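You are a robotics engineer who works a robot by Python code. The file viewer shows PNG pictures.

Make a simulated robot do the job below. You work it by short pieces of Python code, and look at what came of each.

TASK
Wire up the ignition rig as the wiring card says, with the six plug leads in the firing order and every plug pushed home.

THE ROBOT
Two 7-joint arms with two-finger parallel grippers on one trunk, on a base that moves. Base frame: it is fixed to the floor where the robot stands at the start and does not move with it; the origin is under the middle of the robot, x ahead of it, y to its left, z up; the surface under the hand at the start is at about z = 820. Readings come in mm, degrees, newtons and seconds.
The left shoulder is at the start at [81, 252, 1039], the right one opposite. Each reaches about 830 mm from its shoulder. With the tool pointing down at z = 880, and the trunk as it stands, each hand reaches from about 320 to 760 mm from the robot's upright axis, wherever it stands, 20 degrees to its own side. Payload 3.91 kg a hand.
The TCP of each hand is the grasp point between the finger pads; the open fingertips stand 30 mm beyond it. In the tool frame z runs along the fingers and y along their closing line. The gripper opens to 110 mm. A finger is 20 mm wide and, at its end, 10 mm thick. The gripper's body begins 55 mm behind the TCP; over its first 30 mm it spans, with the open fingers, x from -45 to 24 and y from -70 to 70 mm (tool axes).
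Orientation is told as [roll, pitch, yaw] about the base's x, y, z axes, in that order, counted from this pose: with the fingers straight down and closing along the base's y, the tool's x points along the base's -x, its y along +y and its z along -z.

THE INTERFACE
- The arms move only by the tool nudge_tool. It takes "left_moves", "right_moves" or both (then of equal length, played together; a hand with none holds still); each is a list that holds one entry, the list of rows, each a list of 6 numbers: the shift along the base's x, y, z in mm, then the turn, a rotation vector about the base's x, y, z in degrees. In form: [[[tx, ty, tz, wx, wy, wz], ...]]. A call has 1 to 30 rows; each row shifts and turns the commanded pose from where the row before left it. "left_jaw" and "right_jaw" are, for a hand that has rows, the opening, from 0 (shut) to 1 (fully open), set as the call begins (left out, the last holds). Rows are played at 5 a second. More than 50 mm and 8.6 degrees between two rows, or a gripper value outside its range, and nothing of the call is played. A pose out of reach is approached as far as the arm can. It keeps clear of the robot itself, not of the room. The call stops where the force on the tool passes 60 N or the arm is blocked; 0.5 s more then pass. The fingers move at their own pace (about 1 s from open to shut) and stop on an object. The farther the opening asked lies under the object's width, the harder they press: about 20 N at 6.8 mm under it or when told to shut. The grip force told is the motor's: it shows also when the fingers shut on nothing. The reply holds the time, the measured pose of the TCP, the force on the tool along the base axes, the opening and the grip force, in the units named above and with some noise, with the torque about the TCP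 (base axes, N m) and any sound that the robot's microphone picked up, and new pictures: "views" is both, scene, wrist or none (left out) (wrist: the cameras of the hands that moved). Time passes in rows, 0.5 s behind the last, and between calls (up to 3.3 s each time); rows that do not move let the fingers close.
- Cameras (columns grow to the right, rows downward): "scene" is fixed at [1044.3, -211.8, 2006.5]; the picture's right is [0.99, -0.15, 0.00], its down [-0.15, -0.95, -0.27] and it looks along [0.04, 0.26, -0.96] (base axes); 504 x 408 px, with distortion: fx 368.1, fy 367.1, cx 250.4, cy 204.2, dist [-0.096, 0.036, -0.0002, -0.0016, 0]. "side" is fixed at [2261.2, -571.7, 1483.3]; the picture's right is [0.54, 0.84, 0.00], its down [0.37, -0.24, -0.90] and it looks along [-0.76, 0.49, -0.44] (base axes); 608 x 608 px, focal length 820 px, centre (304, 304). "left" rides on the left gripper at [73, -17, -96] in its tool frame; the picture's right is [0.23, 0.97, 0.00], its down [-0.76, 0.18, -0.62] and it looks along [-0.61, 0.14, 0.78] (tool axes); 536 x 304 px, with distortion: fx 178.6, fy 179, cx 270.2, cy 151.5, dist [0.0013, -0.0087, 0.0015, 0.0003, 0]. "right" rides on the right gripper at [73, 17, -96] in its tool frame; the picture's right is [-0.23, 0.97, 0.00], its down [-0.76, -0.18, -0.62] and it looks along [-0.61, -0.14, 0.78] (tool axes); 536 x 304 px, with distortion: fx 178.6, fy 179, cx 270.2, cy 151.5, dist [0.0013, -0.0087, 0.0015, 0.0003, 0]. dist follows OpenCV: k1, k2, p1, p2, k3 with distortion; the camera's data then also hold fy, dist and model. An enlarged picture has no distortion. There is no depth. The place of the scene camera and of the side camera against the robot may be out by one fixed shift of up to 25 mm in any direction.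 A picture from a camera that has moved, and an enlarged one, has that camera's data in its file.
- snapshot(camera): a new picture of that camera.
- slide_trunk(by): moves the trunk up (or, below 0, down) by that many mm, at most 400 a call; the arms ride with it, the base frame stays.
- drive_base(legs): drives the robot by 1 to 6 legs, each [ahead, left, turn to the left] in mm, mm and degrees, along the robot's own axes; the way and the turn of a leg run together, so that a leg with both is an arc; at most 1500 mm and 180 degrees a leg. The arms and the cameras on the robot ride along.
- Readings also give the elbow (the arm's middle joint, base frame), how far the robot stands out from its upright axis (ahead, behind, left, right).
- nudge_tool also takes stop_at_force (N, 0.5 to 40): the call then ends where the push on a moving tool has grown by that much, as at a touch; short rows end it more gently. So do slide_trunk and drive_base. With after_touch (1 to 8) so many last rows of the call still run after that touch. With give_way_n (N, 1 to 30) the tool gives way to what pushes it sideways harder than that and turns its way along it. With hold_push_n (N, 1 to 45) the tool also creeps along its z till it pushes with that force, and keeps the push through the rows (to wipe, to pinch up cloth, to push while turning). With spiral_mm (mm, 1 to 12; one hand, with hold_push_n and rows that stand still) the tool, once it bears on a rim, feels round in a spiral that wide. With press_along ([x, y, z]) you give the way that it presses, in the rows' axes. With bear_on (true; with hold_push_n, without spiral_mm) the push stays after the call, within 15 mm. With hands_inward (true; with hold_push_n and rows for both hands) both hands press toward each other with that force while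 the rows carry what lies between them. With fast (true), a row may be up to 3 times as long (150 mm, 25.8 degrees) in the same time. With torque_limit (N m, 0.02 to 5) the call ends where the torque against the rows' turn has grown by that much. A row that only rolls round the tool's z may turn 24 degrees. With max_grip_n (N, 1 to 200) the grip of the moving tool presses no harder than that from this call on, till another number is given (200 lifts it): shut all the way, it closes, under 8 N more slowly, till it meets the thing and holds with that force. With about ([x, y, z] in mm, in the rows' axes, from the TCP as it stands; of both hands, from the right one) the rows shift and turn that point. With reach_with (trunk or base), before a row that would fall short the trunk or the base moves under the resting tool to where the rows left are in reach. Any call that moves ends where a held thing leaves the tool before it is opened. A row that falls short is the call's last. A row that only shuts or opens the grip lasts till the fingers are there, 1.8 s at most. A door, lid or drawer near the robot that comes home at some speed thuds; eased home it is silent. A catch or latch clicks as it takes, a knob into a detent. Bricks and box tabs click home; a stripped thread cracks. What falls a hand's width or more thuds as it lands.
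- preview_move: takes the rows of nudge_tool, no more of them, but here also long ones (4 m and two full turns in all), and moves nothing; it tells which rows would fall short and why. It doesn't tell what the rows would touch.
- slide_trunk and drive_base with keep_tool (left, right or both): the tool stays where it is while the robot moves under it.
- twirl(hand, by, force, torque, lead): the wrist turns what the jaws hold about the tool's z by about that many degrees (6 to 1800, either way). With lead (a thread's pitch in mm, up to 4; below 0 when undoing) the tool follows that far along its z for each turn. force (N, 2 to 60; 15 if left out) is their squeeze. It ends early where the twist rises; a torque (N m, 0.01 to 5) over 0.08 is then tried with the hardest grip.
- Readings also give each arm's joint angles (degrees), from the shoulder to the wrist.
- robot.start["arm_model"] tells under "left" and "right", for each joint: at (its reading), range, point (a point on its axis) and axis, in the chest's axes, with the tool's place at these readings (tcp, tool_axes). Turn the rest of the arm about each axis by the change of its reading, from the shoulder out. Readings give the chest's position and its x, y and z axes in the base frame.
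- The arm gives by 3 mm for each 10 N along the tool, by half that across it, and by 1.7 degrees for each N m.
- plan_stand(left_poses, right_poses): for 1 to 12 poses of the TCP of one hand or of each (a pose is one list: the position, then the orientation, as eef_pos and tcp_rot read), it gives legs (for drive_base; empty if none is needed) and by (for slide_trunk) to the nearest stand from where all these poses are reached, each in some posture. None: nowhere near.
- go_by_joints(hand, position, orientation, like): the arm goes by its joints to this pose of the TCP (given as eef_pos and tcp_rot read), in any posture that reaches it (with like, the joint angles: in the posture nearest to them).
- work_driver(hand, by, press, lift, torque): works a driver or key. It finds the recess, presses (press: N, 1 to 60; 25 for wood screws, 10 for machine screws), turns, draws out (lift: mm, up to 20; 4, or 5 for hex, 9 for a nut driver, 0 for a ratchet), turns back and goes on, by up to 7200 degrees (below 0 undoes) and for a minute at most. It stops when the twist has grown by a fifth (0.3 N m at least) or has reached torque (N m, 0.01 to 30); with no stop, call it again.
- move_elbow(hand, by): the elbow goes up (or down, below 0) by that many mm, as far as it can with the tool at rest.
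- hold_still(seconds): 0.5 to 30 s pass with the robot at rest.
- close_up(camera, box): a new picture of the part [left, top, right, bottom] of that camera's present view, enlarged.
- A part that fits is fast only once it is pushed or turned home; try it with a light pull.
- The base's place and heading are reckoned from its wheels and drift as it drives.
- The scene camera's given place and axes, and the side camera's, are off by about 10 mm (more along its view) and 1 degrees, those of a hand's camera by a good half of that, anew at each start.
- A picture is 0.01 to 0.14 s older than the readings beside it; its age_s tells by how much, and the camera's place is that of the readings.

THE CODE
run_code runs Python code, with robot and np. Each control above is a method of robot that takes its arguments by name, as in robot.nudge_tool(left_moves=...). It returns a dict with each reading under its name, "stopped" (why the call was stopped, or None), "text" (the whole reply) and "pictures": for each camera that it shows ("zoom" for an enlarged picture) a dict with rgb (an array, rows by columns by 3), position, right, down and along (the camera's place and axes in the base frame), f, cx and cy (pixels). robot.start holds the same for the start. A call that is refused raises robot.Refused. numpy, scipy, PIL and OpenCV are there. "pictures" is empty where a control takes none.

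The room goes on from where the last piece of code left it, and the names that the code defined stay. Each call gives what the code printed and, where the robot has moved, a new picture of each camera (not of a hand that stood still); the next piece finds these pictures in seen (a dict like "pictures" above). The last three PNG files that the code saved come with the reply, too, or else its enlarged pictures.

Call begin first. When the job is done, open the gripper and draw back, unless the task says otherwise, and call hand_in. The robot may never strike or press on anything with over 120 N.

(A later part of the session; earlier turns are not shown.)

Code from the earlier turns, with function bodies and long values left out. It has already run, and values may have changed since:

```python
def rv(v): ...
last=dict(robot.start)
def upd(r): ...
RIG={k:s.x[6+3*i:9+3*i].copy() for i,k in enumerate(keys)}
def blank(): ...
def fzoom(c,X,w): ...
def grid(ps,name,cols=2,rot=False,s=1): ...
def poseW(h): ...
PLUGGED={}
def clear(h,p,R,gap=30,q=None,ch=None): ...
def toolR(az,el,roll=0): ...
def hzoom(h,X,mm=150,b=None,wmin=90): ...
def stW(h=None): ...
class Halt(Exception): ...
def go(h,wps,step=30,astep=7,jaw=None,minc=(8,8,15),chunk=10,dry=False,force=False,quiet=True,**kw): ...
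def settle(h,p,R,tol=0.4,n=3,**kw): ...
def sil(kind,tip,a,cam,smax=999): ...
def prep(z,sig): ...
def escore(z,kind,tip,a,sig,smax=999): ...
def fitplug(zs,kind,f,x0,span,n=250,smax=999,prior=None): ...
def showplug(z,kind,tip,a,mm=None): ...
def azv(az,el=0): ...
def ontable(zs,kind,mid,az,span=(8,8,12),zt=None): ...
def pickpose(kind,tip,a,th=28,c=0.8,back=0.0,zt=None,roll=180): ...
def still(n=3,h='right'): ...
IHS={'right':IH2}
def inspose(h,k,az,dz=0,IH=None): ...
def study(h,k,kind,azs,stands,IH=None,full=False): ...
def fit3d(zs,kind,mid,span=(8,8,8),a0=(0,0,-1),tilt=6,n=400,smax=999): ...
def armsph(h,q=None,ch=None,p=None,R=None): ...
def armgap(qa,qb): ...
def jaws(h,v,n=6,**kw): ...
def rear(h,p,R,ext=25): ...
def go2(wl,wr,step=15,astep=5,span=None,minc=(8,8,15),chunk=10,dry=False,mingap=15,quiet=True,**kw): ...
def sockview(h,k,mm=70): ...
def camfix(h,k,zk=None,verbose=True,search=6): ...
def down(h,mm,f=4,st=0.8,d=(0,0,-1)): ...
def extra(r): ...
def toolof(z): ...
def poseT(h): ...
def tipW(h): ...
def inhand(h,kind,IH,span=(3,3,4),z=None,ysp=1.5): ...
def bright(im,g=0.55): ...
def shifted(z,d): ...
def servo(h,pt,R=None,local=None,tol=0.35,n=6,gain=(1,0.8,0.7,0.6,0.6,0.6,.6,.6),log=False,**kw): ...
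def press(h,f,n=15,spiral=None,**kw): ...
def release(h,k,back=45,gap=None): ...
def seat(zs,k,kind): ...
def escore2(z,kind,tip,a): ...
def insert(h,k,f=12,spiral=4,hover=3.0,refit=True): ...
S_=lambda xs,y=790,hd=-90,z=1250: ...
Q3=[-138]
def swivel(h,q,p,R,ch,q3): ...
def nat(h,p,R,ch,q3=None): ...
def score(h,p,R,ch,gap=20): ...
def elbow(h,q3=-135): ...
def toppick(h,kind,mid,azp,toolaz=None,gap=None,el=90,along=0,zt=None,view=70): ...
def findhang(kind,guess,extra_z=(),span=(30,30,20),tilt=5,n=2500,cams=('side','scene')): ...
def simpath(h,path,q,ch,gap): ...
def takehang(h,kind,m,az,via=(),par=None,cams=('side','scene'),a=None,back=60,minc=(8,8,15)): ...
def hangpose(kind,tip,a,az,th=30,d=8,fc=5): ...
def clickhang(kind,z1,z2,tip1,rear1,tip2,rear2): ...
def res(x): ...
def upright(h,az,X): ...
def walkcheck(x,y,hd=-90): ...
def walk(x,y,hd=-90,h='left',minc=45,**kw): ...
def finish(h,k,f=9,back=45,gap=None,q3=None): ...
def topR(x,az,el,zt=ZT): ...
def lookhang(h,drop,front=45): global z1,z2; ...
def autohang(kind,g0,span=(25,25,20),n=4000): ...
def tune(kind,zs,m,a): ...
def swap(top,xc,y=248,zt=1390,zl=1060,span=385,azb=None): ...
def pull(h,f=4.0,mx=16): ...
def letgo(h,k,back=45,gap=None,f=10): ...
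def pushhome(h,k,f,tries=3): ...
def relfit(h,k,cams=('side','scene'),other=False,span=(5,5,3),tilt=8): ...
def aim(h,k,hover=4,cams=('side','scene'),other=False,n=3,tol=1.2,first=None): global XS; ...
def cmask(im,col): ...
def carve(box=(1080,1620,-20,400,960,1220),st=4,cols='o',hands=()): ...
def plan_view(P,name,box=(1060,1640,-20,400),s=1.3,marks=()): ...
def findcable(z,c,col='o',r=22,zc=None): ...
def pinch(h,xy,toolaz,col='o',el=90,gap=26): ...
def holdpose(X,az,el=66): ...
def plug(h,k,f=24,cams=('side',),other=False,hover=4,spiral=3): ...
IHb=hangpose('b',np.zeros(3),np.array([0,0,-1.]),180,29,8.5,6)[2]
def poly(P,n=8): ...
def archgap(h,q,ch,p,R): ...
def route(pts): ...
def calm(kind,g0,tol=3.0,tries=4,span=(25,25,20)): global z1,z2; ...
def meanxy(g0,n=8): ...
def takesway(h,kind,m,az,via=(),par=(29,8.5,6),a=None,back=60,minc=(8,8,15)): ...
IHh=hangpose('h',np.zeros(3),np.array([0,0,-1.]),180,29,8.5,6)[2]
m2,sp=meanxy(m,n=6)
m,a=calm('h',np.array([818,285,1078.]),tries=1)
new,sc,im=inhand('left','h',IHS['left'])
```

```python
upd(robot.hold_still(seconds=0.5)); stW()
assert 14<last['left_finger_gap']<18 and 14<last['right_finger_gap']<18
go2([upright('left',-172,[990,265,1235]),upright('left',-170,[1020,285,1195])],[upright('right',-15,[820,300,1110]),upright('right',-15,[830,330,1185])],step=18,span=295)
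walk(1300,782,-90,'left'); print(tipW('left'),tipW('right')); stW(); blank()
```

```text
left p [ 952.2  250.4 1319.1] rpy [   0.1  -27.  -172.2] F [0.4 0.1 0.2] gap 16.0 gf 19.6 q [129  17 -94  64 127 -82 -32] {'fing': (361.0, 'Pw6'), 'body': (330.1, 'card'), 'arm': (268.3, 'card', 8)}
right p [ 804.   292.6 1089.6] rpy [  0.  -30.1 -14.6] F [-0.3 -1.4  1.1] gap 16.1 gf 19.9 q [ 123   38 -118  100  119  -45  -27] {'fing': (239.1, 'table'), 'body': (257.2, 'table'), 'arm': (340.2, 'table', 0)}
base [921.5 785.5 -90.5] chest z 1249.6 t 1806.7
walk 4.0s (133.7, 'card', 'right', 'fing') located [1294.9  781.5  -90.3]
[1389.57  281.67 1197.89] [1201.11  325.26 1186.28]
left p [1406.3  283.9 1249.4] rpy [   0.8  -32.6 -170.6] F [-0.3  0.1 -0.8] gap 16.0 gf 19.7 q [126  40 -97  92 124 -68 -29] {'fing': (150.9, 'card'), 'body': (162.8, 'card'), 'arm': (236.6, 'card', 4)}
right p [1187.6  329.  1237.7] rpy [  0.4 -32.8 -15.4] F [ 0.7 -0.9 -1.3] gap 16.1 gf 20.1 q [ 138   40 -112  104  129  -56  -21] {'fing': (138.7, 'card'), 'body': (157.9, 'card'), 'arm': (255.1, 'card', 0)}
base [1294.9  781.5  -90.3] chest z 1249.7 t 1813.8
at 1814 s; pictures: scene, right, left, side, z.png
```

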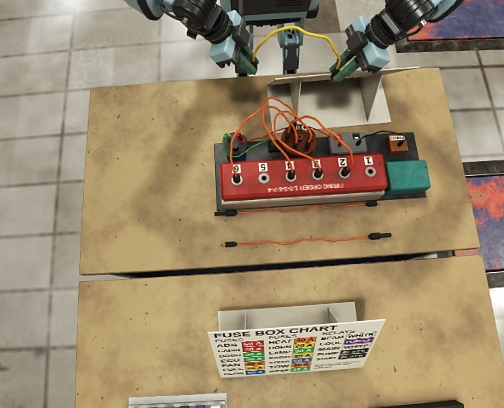

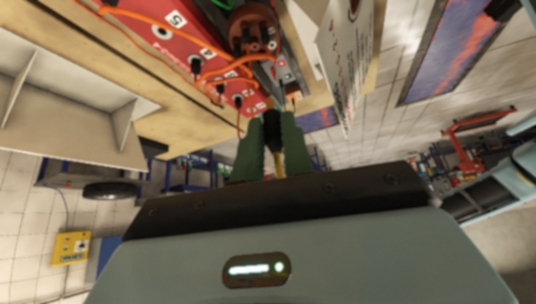

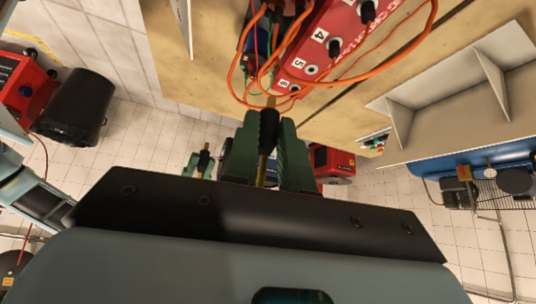

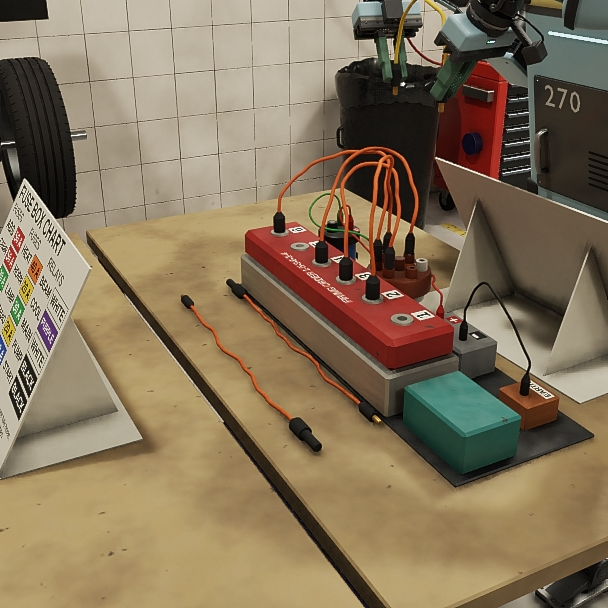

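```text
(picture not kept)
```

```python
elbow('left',-130)
go2([upright('left',-168,[1410,275,1070]),upright('left',-163,[1405,275,985])],[upright('right',-15,[1200,335,1090]),upright('right',-15,[1205,335,1020])],step=12,span=295)
stW()
grid([fzoom('side',[1300,280,1050],260),fzoom('scene',[1300,280,1050],140)],'a.png')
```

```text
left p [1418.4  279.4 1035. ] rpy [   0.9  -32.6 -163.5] F [ 0.4 -0.4  0.8] gap 16.0 gf 19.0 q [ 129   40 -126  105  116  -35  -25] {'fing': (56.7, 'Pt3'), 'body': (9.0, 'card'), 'arm': (53.3, 'card', 0)}
right p [1189.4  338.6 1070.4] rpy [  0.4 -33.3 -15.3] F [ 0.5  0.1 -0.3] gap 16.1 gf 20.1 q [ 136   40 -126  116  114  -34  -16] {'fing': (58.8, 'card'), 'body': (59.9, 'card'), 'arm': (130.2, 'card', 0)}
base [1295.1  781.4  -90.3] chest z 1229.0 t 1820.8
at 1821 s; pictures: scene, right, left, side, a.png
```

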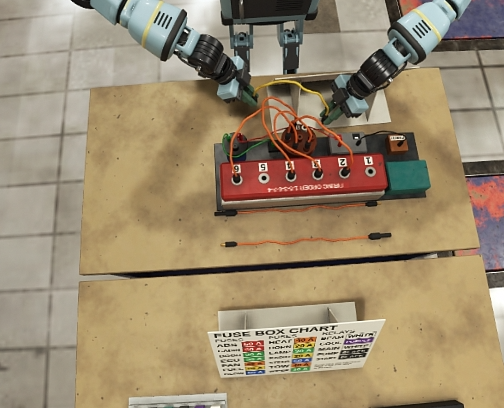

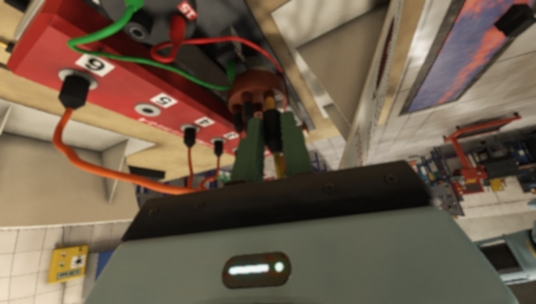

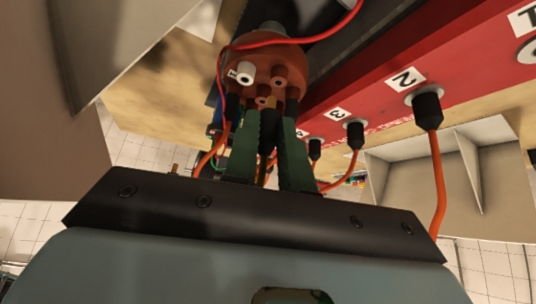

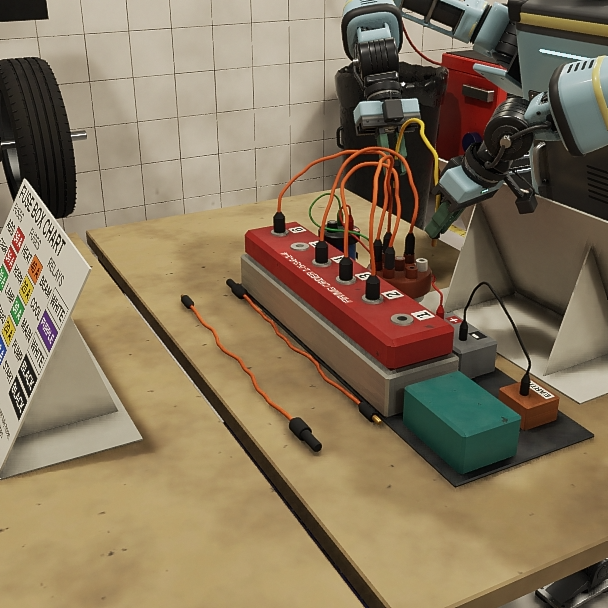

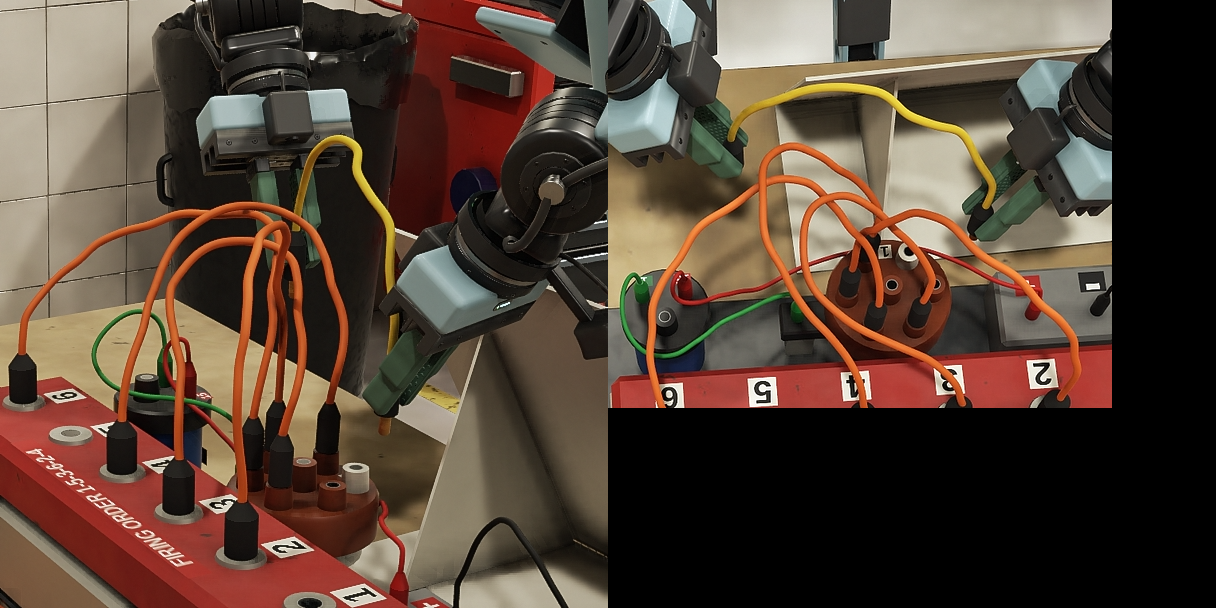

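```python
go2([upright('left',-163,[1368,266,970])],[upright('right',-15,[1190,335,1015])],step=8,span=295,minc=(4,4,15))
go('left',[inspose('left','tc',-160,12)],step=6,stop_at_force=4,minc=(4,3,15))
stW('left')
ims=aim('left','tc',4,('side',))
stW('left')
grid(ims+[fzoom('side',[1338,260,1000],160)],'a.png',cols=3,s=0.85)
```

```text
left p [1351.4  265.4 1008. ] rpy [   0.6  -32.6 -160.1] F [ 0.3  0.1 -0.3] gap 16.0 gf 20.2 q [ 121   28 -126   98  110  -30  -13] {'fing': (11.2, 'Pt4'), 'body': (19.9, 'Pt3'), 'arm': (48.8, 'card', 0)}
base [1295.2  781.5  -90.3] chest z 1239.6 t 1824.3
tip-socket [ 3.07  3.38 14.59] axis [-0.02  0.03 -1.  ] sc 0.51 in hand (array([15.68,  0.16, 49.38]), array([ 0.53, -0.05,  0.85])) was (array([14.52,  0.64, 52.76]), array([ 0.54, -0.01,  0.84]))
tip-socket [0.62 0.72 3.07] axis [-0.   -0.01 -1.  ] sc 0.57 in hand (array([15.72,  0.06, 49.98]), array([ 0.52, -0.04,  0.85])) was (array([15.68,  0.16, 49.38]), array([ 0.53, -0.05,  0.85]))
left p [1349.8  264.8  997.9] rpy [   3.1  -31.8 -161.4] F [-0.1  0.3 -0.3] gap 16.0 gf 19.8 q [ 118   26 -127   96  106  -28  -10] {'fing': (10.4, 'Pt3'), 'body': (12.9, 'Pt3'), 'arm': (43.6, 'card', 0)}
base [1295.2  781.5  -90.3] chest z 1246.6 t 1826.2
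at 1826 s; pictures: scene, right, left, side, a.png
```

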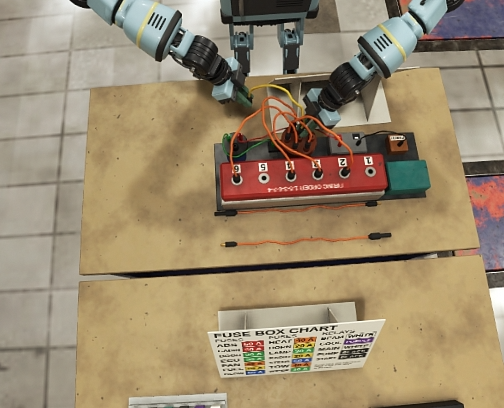

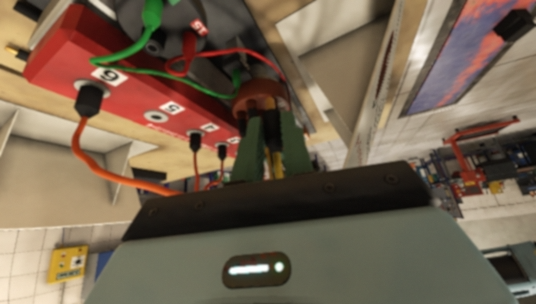

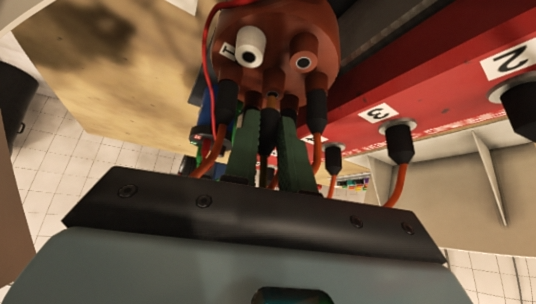

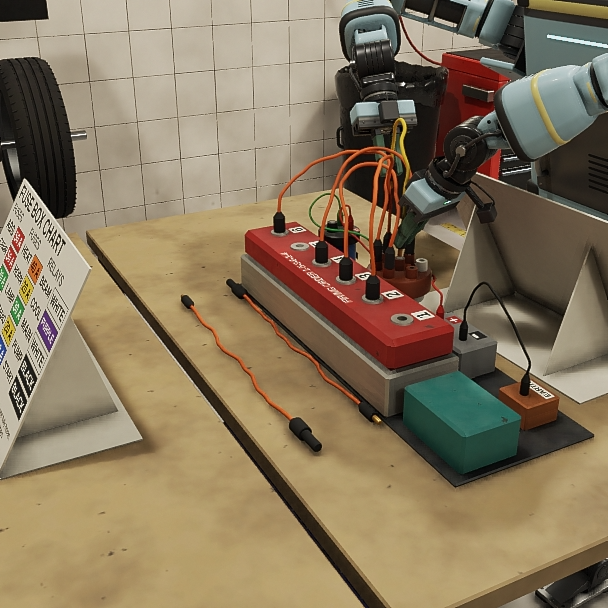

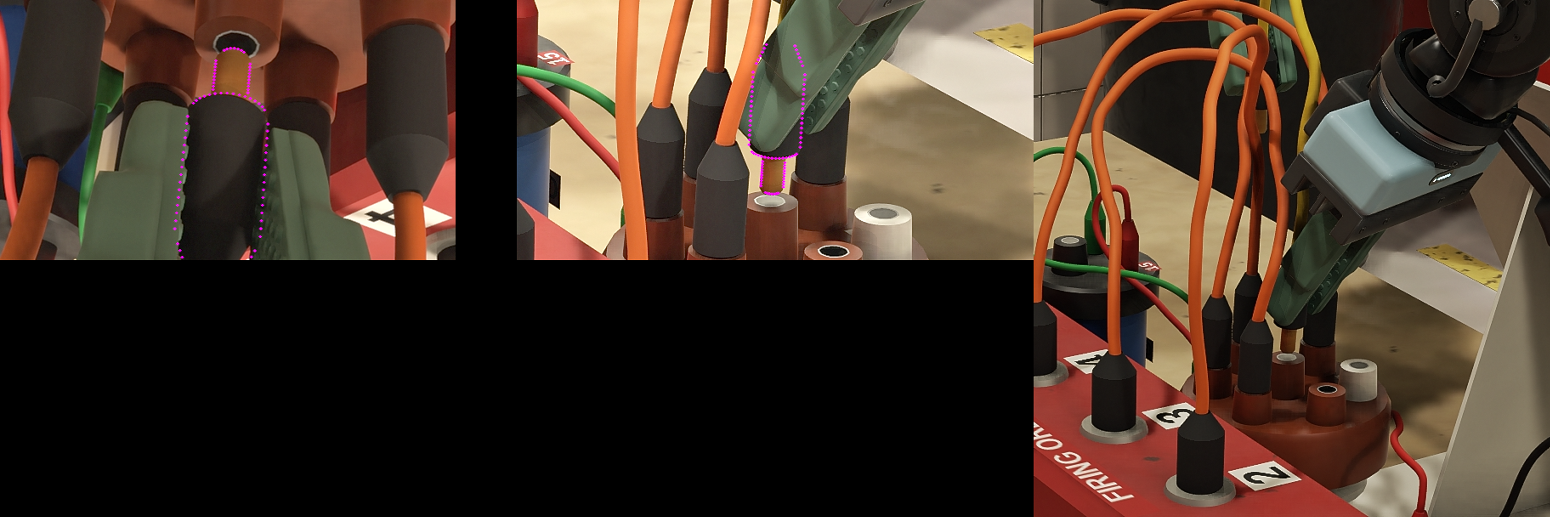

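```python
ok=plug('left','tc',f=24,cams=('side',)); print(ok)
if ok: print(pull('left',4))
stW('left')
```

```text
tip-socket [0.65 0.72 3.1 ] axis [-0.   -0.01 -1.  ] sc 0.56 in hand (array([15.73,  0.07, 49.94]), array([ 0.52, -0.04,  0.85])) was (array([15.72,  0.06, 49.98]), array([ 0.52, -0.04,  0.85]))
the left tool went since the first touch: [1.1, -0.3, -9.8] | heard: snap | stops so far: 1 | stopped in row 15 (left hand): it sank and bears again, or is held from two sides; the commanded pose is now the measured one [0.4, 0.0, 1.1] tip [  1.26   0.21 -17.02]
True
pull True [(-1.9, 1.8), (-4.7, 2.4)]
True
left p [1350.4  263.5  978.9] rpy [   2.5  -33.3 -161.1] F [-0.3  2.6 -4.7] gap 16.0 gf 20.1 q [ 114   27 -126   96  104  -26  -11] {'fing': (2.8, 'tc'), 'body': (5.6, 'Pt3'), 'arm': (35.2, 'card', 1)}
base [1295.2  781.5  -90.3] chest z 1246.6 t 1831.5
at 1832 s; pictures: scene, left, side, a.png
```

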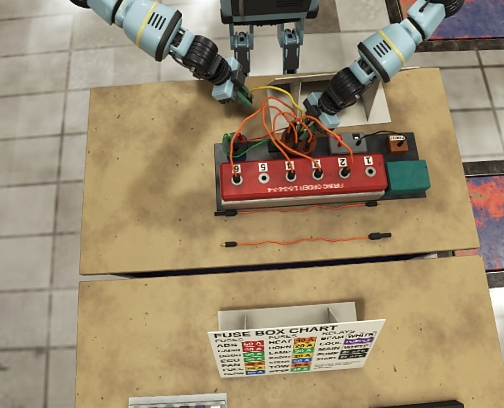

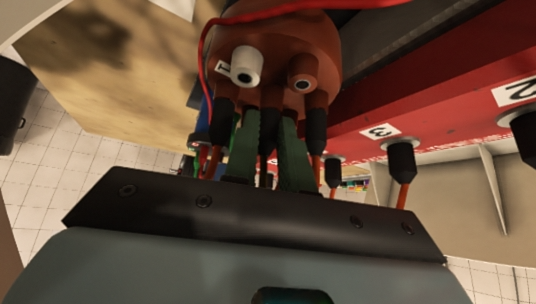

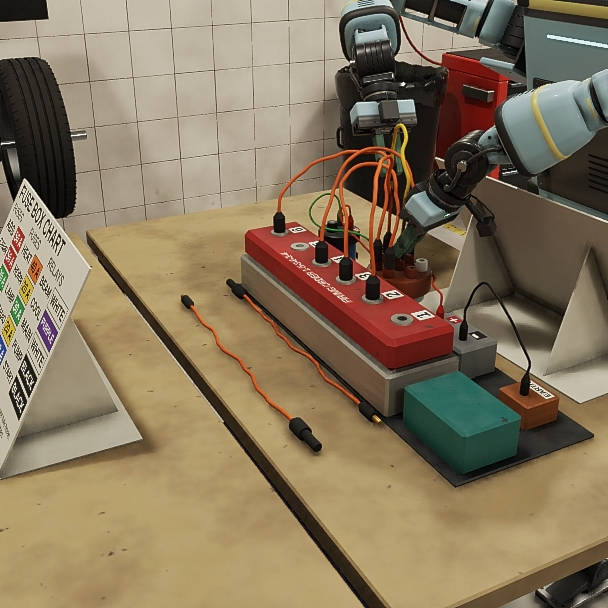

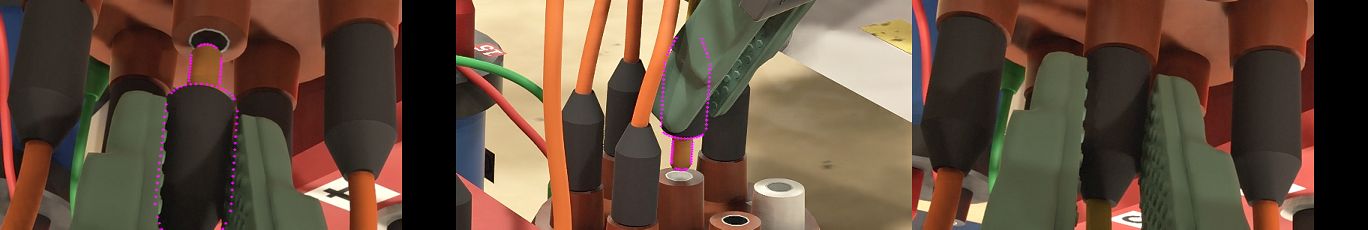

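```python
im=letgo('left','tc',gap=21.5,back=35)
p,R=poseW('left'); go('left',[(p+[50,-4,18],toolR(-168,58)),([1475,255,1090],toolR(-172,58)),([1540,255,1270],toolR(-155,62))],step=14,stop_at_force=4,minc=(4,4,15))
go('right',[upright('right',-18,[1150,290,1025]),upright('right',-20,[1136,250,1000])],step=9,stop_at_force=4,minc=(4,4,15))
stW()
grid([im,fzoom('side',[1200,250,1020],200),fzoom('scene',[1200,250,1020],120),bright(hzoom('right',RIG['ct']+[0,0,25],150),0.7)],'a.png',cols=2,s=0.9)
```

```text
tc stands proud by -1.25 sc 0.52
left p [1539.3  253.8 1271.2] rpy [  -0.2  -27.9 -154.9] F [-0.3  0.2 -0.9] gap 22.1 gf 0.0 q [ 137   48 -111   85  127  -75  -30] {'fing': (186.2, 'card'), 'body': (197.1, 'card'), 'arm': (265.3, 'card', 3)}
right p [1118.3  255.8 1051.8] rpy [  0.4 -33.3 -20. ] F [ 0.5 -0.9 -1.2] gap 16.1 gf 19.9 q [ 118   43 -120   95  120  -42  -35] {'fing': (58.6, 'Pc1'), 'body': (75.4, 'Pc1'), 'arm': (164.0, 'Pc1', 0)}
base [1295.2  781.5  -90.3] chest z 1249.3 t 1856.3
at 1856 s; pictures: scene, right, left, side, a.png
```

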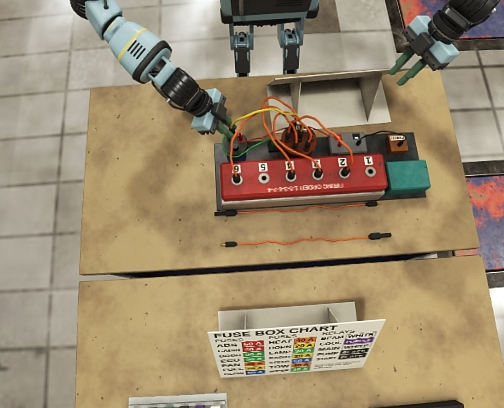

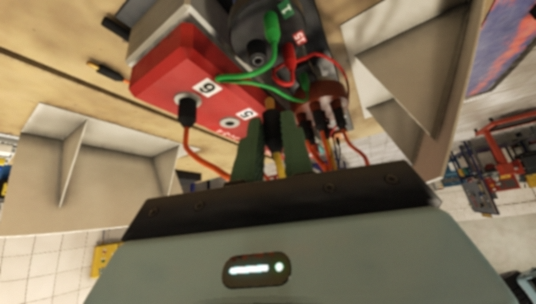

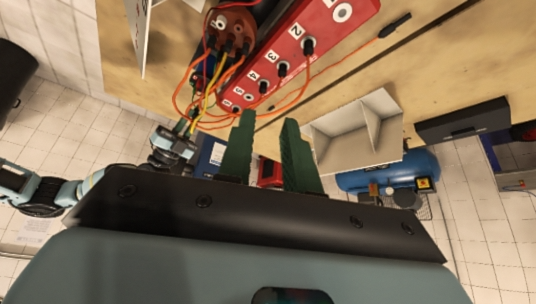

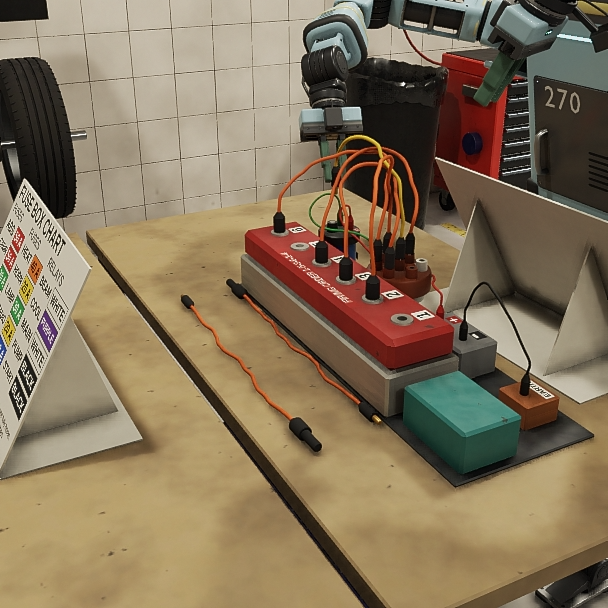

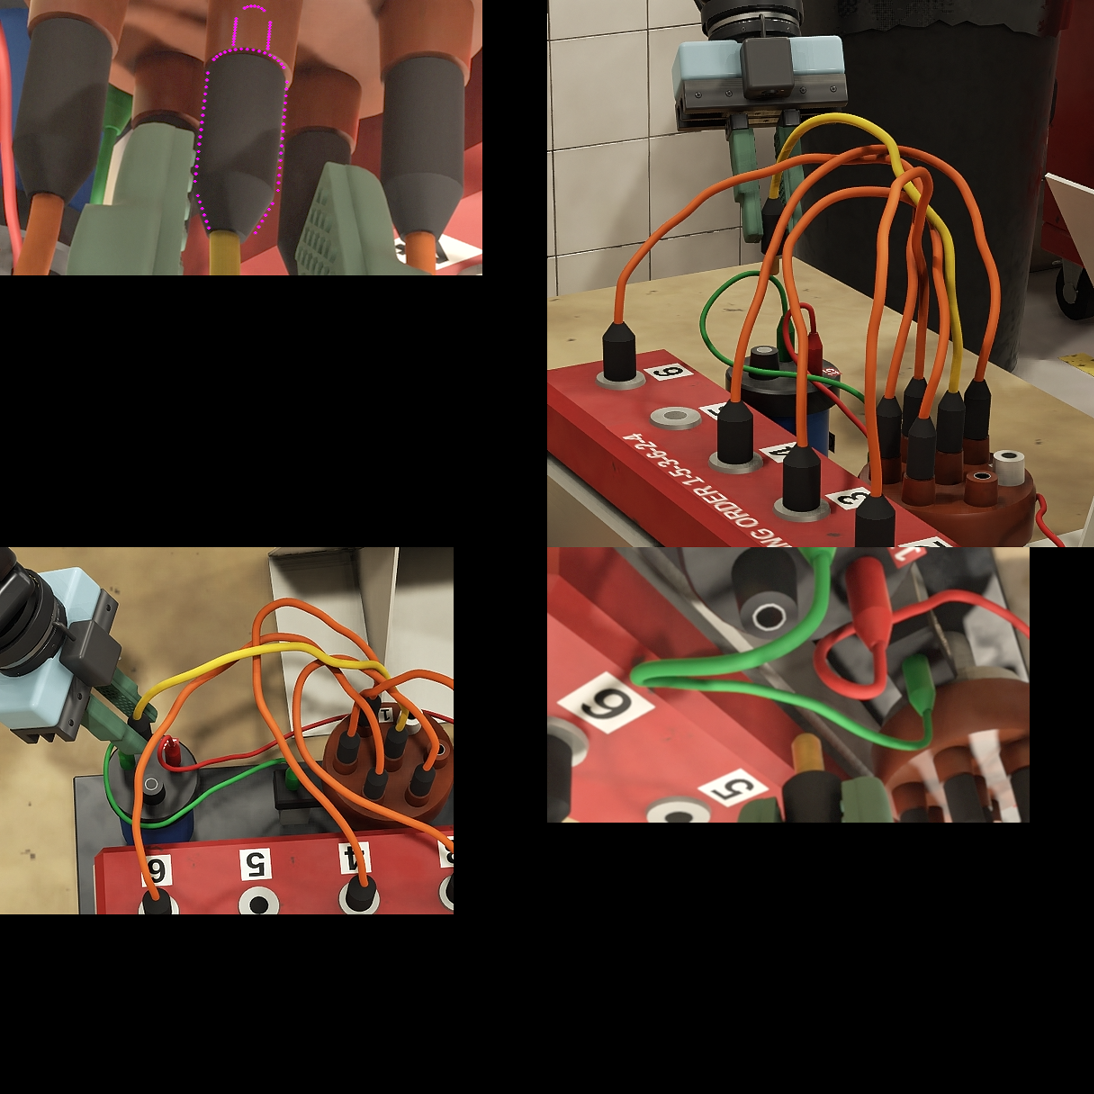

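```python
for dz,dx in ((36,3),(24,2),(12,0)):
    p,R=inspose('right','ct',-20,dz); go('right',[(p+[dx,0,0],R)],step=5,stop_at_force=4,minc=(3,3,15))
    r=upd(robot.hold_still(seconds=1)); print(dz,r['right_force'],tipW('right'))
grid([fzoom('side',[1200,250,1020],200),fzoom('scene',[1200,250,1020],120),bright(hzoom('right',RIG['ct']+[0,0,15],120),0.7)],'a.png',cols=3,s=0.85)
```

```text
36 [0.2, 0.4, -0.3] [1138.59  242.53  984.91]
24 [0.2, -0.3, -1.0] [1136.26  244.64  971.95]
12 [-1.1, 0.1, 0.2] [1136.35  244.98  961.97]
at 1863 s; pictures: scene, right, side, a.png
```

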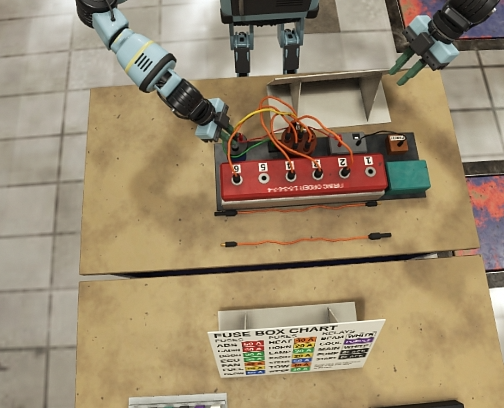

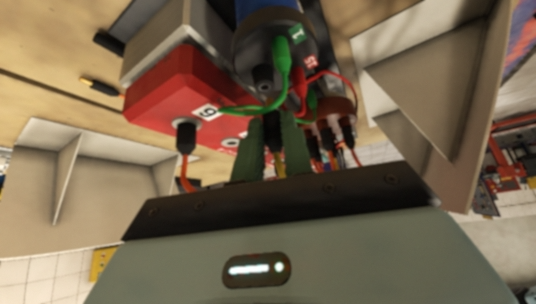

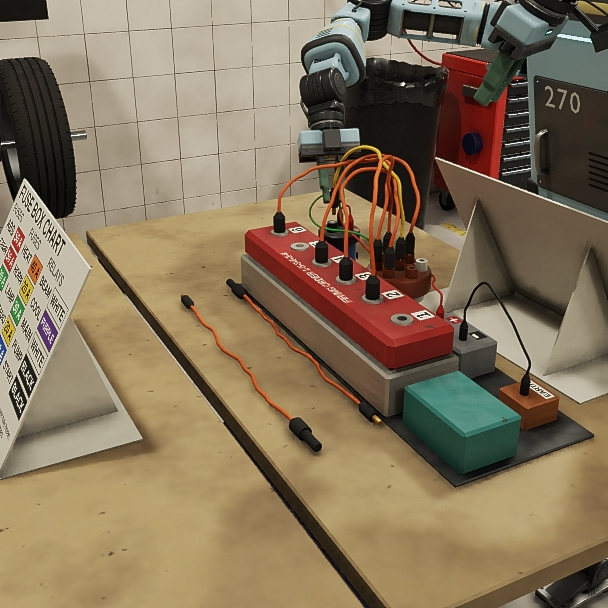

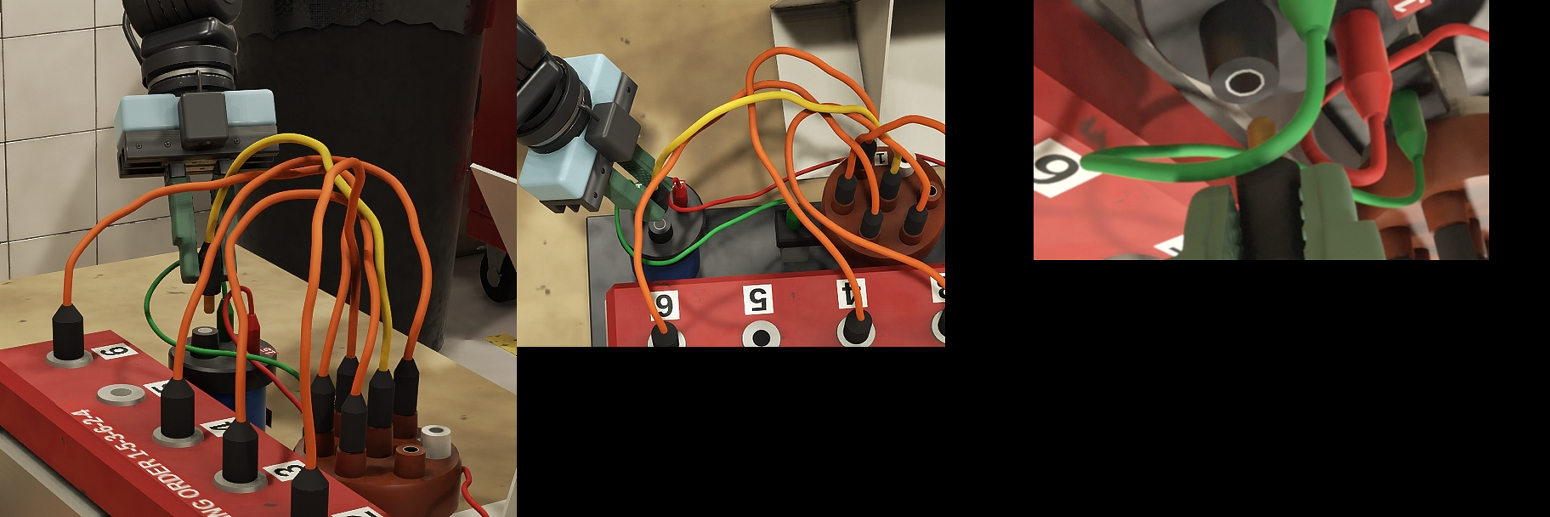

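```python
ims=aim('right','ct',4,('side',))
print(XS-RIG['ct']); stW('right')
grid(ims+[fzoom('side',RIG['ct']+[0,0,15],102)['rgb'][150:456,36:572]],'a.png',cols=3,s=0.9)
```

```text
tip-socket [ 0.96  2.49 13.38] axis [-0. -0. -1.] sc 0.54 in hand (array([14.65,  0.19, 51.23]), array([ 0.55, -0.01,  0.83])) was (array([14.55,  0.09, 51.68]), array([ 0.55, -0.  ,  0.84]))
tip-socket [ 0.48 -0.33  4.7 ] axis [ 0.  0. -1.] sc 0.58 in hand (array([14.67,  0.34, 51.44]), array([ 0.55, -0.  ,  0.84])) was (array([14.65,  0.19, 51.23]), array([ 0.55, -0.01,  0.83]))
[-3.57 -3.46  0.04]
right p [1123.1  247.2 1003.4] rpy [  0.3 -33.1 -20. ] F [ 0.7 -0.1 -0.4] gap 16.1 gf 19.7 q [ 111   41 -119   91  118  -39  -37] {'fing': (17.5, 'Pc1'), 'body': (27.1, 'Pc1'), 'arm': (116.6, 'Pc1', 0)}
base [1295.2  781.5  -90.3] chest z 1249.3 t 1864.3
at 1864 s; pictures: scene, right, side, a.png
```

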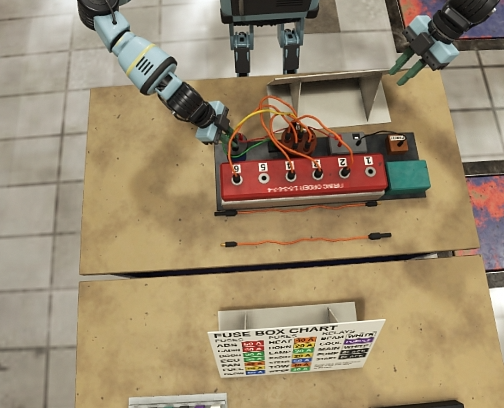

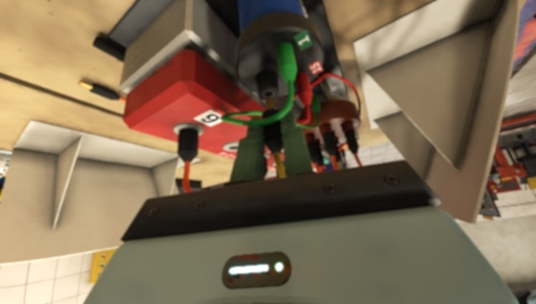

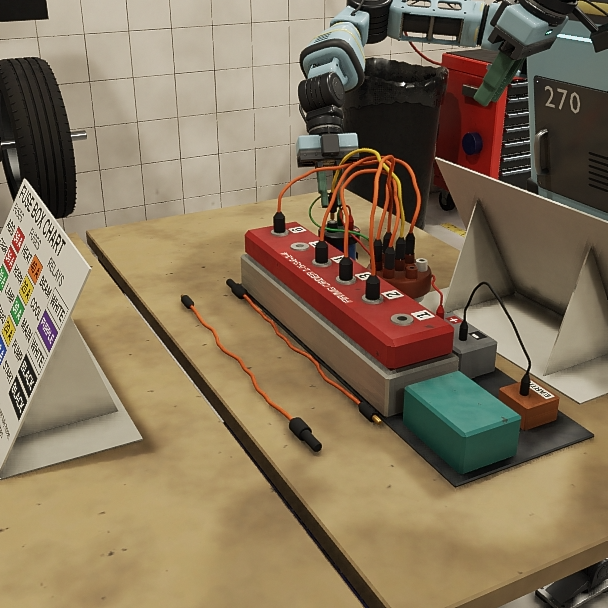

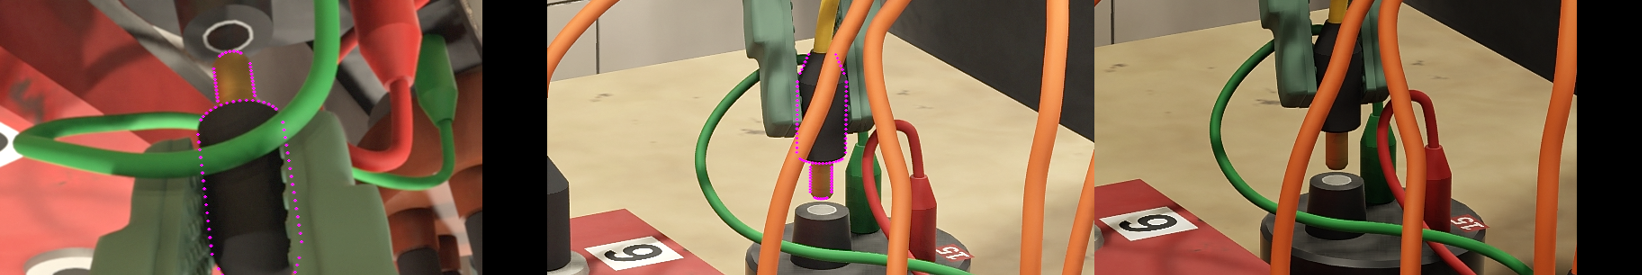

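```python
r=press('right',24,n=15,spiral=3); t=tipW('right')-XS; print(extra(r),r['right_force'],'tip',t); ok='snap' in r['text']
if not ok and t[2]<-6: ok=pushhome('right','ct',24,2)
print(ok)
if ok: print(pull('right',4))
grid([bright(hzoom('right',XS+[0,0,12],100),0.7),fzoom('side',RIG['ct']+[0,0,15],102)['rgb'][150:456,36:572]],'a.png')
```

```text
the right tool went since the first touch: [-1.9, -0.2, -11.1] | heard: snap | stops so far: 1 | stopped in row 15 (right hand): it sank and bears again, or is held from two sides; the commanded pose is now the measured one [1.4, 1.4, 0.8] tip [  1.44   1.02 -15.16]
True
pull True [(-2.1, 0.1), (-3.8, 0.1), (-5.0, -0.9)]
True
at 1872 s; pictures: scene, right, side, a.png
```

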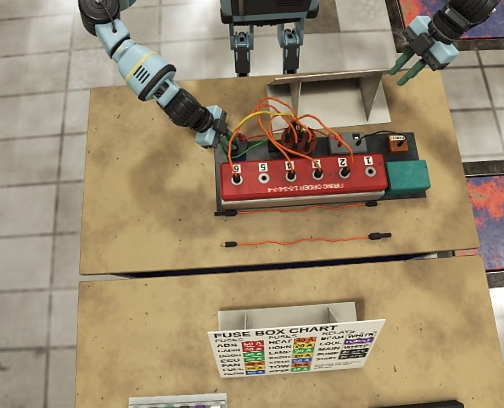

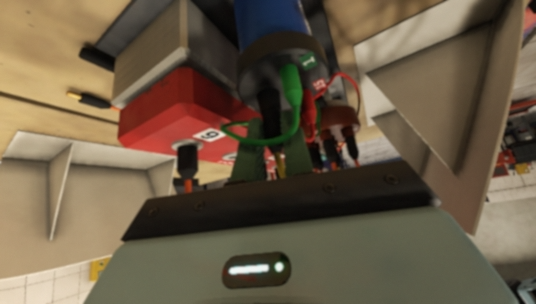

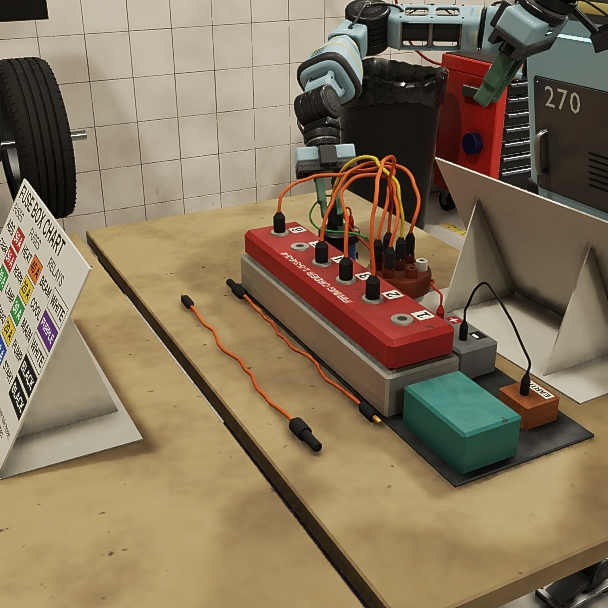

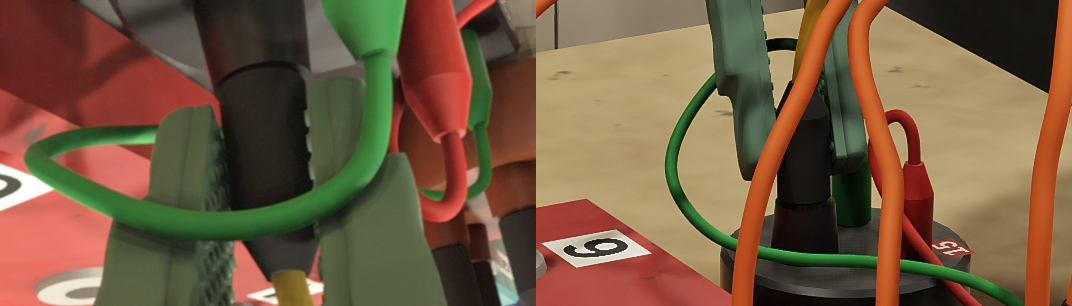

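```python
im=letgo('right','ct',gap=21.5,back=50)
p,R=poseW('right'); go('right',[(p+[-35,15,45],None),([1050,290,1200],None),([1090,280,1300],toolR(-25,64))],step=14,stop_at_force=3)
stW()
grid([im,fzoom('side',[1300,220,1050],260),fzoom('scene',[1300,220,1050],160)],'a.png',cols=3,s=0.85)
Q3[0]=-125
study('left','t1','h',[-215,-205,-195,-185,-175,-165],S_([1280,1360,1440],778,z=1245),IHh)
study('left','t5','h',[-215,-205,-195,-185,-175,-165,-155],S_([1280,1360,1440],778,z=1245),IHh)
Q3[0]=-100
study('left','w1','b',[-190,-175,-160,-140,-120,-100],S_([1280,1360,1440],778,z=1245),IHb)
study('right','w1','b',[-60,-75,-90,-105,-120],S_([1440,1520,1600,1680],778,z=1245),IHb)
study('right','w5','b',[30,15,0,-15,-30,-60,-90],S_([1280,1360,1440],778,z=1245),IHb)
```

```text
ct stands proud by -1.0 sc 0.36
left p [1539.   255.2 1269.8] rpy [  -0.1  -27.9 -154.8] F [ 0.3 -0.4 -0.8] gap 22.1 gf 0.0 q [ 138   48 -110   86  127  -75  -30] {'fing': (184.2, 'card'), 'body': (195.1, 'card'), 'arm': (261.3, 'card', 4)}
right p [1090.5  279.7 1301.4] rpy [ -0.1 -26.1 -25.2] F [ 0.1 -0.1  0.4] gap 21.5 gf 0.1 q [ 142   43 -108   88  128  -77  -23] {'fing': (254.9, 'card'), 'body': (270.9, 'card'), 'arm': (363.5, 'card', 0)}
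base [1295.2  781.5  -90.3] chest z 1244.0 t 1890.7
left t1 (1280, 778, -90, 1245) -215:67/f7tc/b3Ptc -205:60/f7t1/b4Ptc -195:54/f7Ptc/b6Ptc -185:48/f6Ptc/b10Ptc -175:36/f7t1/b14card -165:23/f7t1/b8card
left t1 (1360, 778, -90, 1245) -215:68 -205:63 -195:57 -185:49 -175:36 -165:23
left t1 (1440, 778, -90, 1245) -215:64 -205:62 -195:57 -185:49 -175:36 -165:23
left t5 (1280, 778, -90, 1245) -215:74/f7t5/b3Pt3 -205:70/f7t5/b4Pt3 -195:65/f7Pt3/b6Pt3 -185:58/f6Pt3/b10Pt3 -175:51/f7t5/b15Pt3 -165:46/f7t5/b19Pt3 -155:41/f7t5/b24Pt3
left t5 (1360, 778, -90, 1245) -215:74 -205:72 -195:68 -185:62 -175:56 -165:50 -155:41
left t5 (1440, 778, -90, 1245) -215:66 -205:68 -195:67 -185:62 -175:57 -165:52 -155:41
left w1 (1280, 778, -90, 1245) -190:-99/f8red/b26red -175:19/f8red/b26red -160:54/f8red/b26red -140:47/f8red/b26red -120:44/f8red/b26red -100:41/f8red/b26red
left w1 (1360, 778, -90, 1245) -190:-99 -175:49 -160:59 -140:51 -120:48 -100:46
left w1 (1440, 778, -90, 1245) -190:-99 -175:45 -160:63 -140:56 -120:51 -100:49
right w1 (1440, 778, -90, 1245) -60:43/f8red/b26red -75:41/f8red/b26red -90:25/f8red/b26red -105:-99/f8red/b26red -120:-99/f8red/b26red
right w1 (1520, 778, -90, 1245) -60:48 -75:46 -90:45 -105:43 -120:37
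right w1 (1600, 778, -90, 1245) -60:49 -75:47 -90:47 -105:49 -120:48
right w1 (1680, 778, -90, 1245) -60:47 -75:45 -90:45 -105:47 -120:50
right w5 (1280, 778, -90, 1245) 30:-99/f8red/b26red 15:-99/f8red/b26red 0:22/f8red/b26red -15:71/f8red/b26red -30:74/f8red/b26red -60:82/f8red/b26red -90:95/f8red/b26red
right w5 (1360, 778, -90, 1245) 30:-99 15:-99 0:40 -15:71 -30:74 -60:82 -90:95
right w5 (1440, 778, -90, 1245) 30:-99 15:-99 0:22 -15:71 -30:74 -60:82 -90:91
at 1891 s; pictures: scene, right, side, a.png
```

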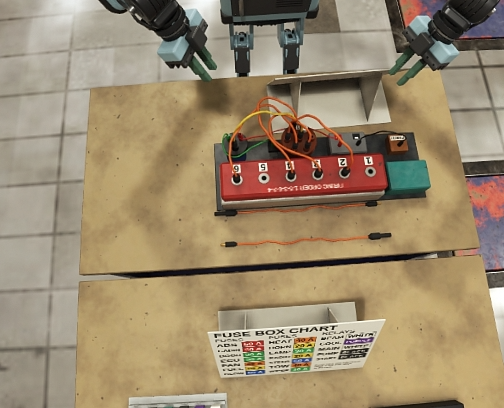

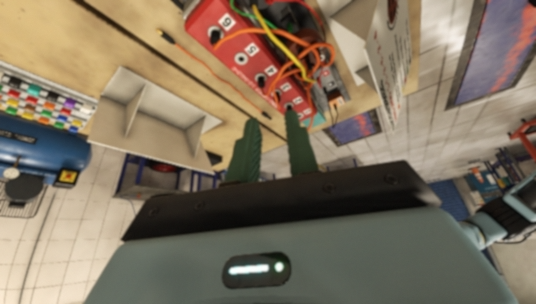

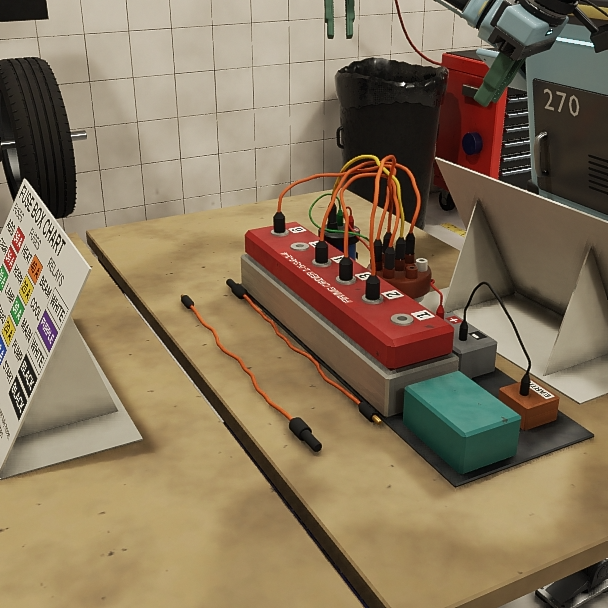

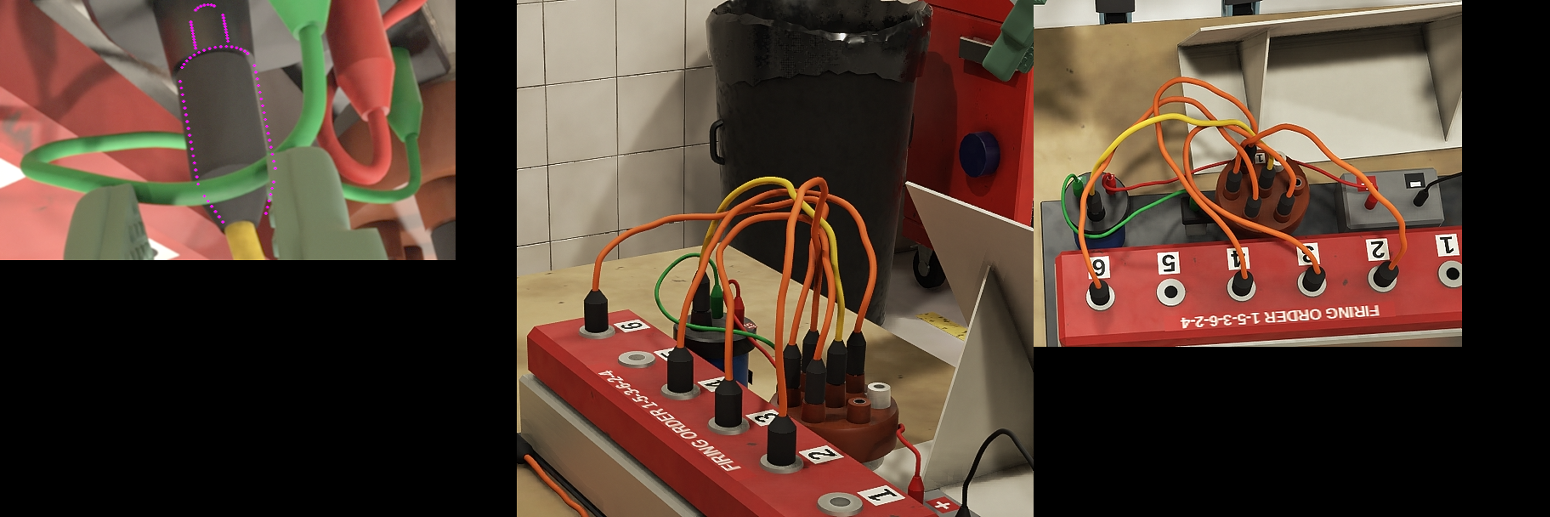

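```python
for first,second in (('t5','t1'),('t1','t5')):
    PLUGGED[first]=PLUGGED['t3']
    for par in ((29,8.5,6),(30,8.5,9),(24,8.5,9),(36,8.5,9)):
        IH=hangpose('h',np.zeros(3),np.array([0,0,-1.]),180,*par)[2]; out=[]
        for az in ((-180,-175,-170,-165,-160,-155) if second=='t1' else (-195,-190,-185,-180,-175,-170)):
            p,R=inspose('left',second,az,-16,IH); c=clear('left',p,R,16.5); p2,_=inspose('left',second,az,20,IH); c2=clear('left',p2,R,16.5)
            out.append('%d f%.0f%s b%.0f%s/%.0f%s'%(az,*c['fing'],*c['body'],*c2['body']))
        print(second,par,out)
    del PLUGGED[first]
```

```text
t1 (29, 8.5, 6) ['-180 f5t1 b2Pt5/17card', '-175 f5t1 b3Pt5/12card', '-170 f5t1 b4Pt5/6card', '-165 f5t1 b5Pt5/1card', '-160 f5t1 b7Pt5/-4card', '-155 f5t1 b-2card/-3card']
t1 (30, 8.5, 9) ['-180 f6Pt5 b2Pt5/17card', '-175 f8Pt5 b4Pt5/12card', '-170 f8t1 b4Pt5/5card', '-165 f8t1 b5Pt5/-0card', '-160 f8t1 b5card/-3card', '-155 f8t1 b-3card/-4card']
t1 (24, 8.5, 9) ['-180 f6Pt5 b2Pt5/17card', '-175 f8Pt5 b4Pt5/13card', '-170 f8t1 b4Pt5/8card', '-165 f8t1 b5Pt5/2card', '-160 f8t1 b2card/-1card', '-155 f8t1 b-4card/-3card']
t1 (36, 8.5, 9) ['-180 f6Pt5 b2Pt5/18card', '-175 f8Pt5 b3Pt5/10card', '-170 f8t1 b4Pt5/3card', '-165 f8t1 b6Pt5/-2card', '-160 f8t1 b4card/-4card', '-155 f8t1 b2card/-3card']
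t5 (29, 8.5, 6) ['-195 f5t5 b9Pt3/31Pt3', '-190 f5t5 b10Pt3/32Pt3', '-185 f5t5 b12Pt3/34Pt3', '-180 f5t5 b13Pt1/35Pt1', '-175 f5t5 b11Pt1/33Pt1', '-170 f5t5 b10Pt1/32Pt1']
t5 (30, 8.5, 9) ['-195 f8t5 b9Pt3/34Pt3', '-190 f8t5 b10Pt3/35Pt3', '-185 f8t5 b12Pt3/36Pt3', '-180 f8t5 b13Pt1/37Pt1', '-175 f8t5 b11Pt1/36Pt1', '-170 f8t5 b10Pt1/34Pt1']
t5 (24, 8.5, 9) ['-195 f8t5 b8Pt3/33Pt3', '-190 f8t5 b9Pt3/34Pt3', '-185 f8t5 b10Pt3/36Pt3', '-180 f8t5 b11Pt1/36Pt1', '-175 f8t5 b10Pt1/35Pt1', '-170 f8t5 b8Pt1/34Pt1']
t5 (36, 8.5, 9) ['-195 f8t5 b10Pt3/34Pt3', '-190 f8t5 b12Pt3/36Pt3', '-185 f8t5 b14Pt3/37Pt3', '-180 f8t5 b15Pt1/38Pt1', '-175 f8t5 b13Pt1/36Pt1', '-170 f8t5 b11Pt1/35Pt1']
at 1891 s; pictures: none, as the robot has not moved
```

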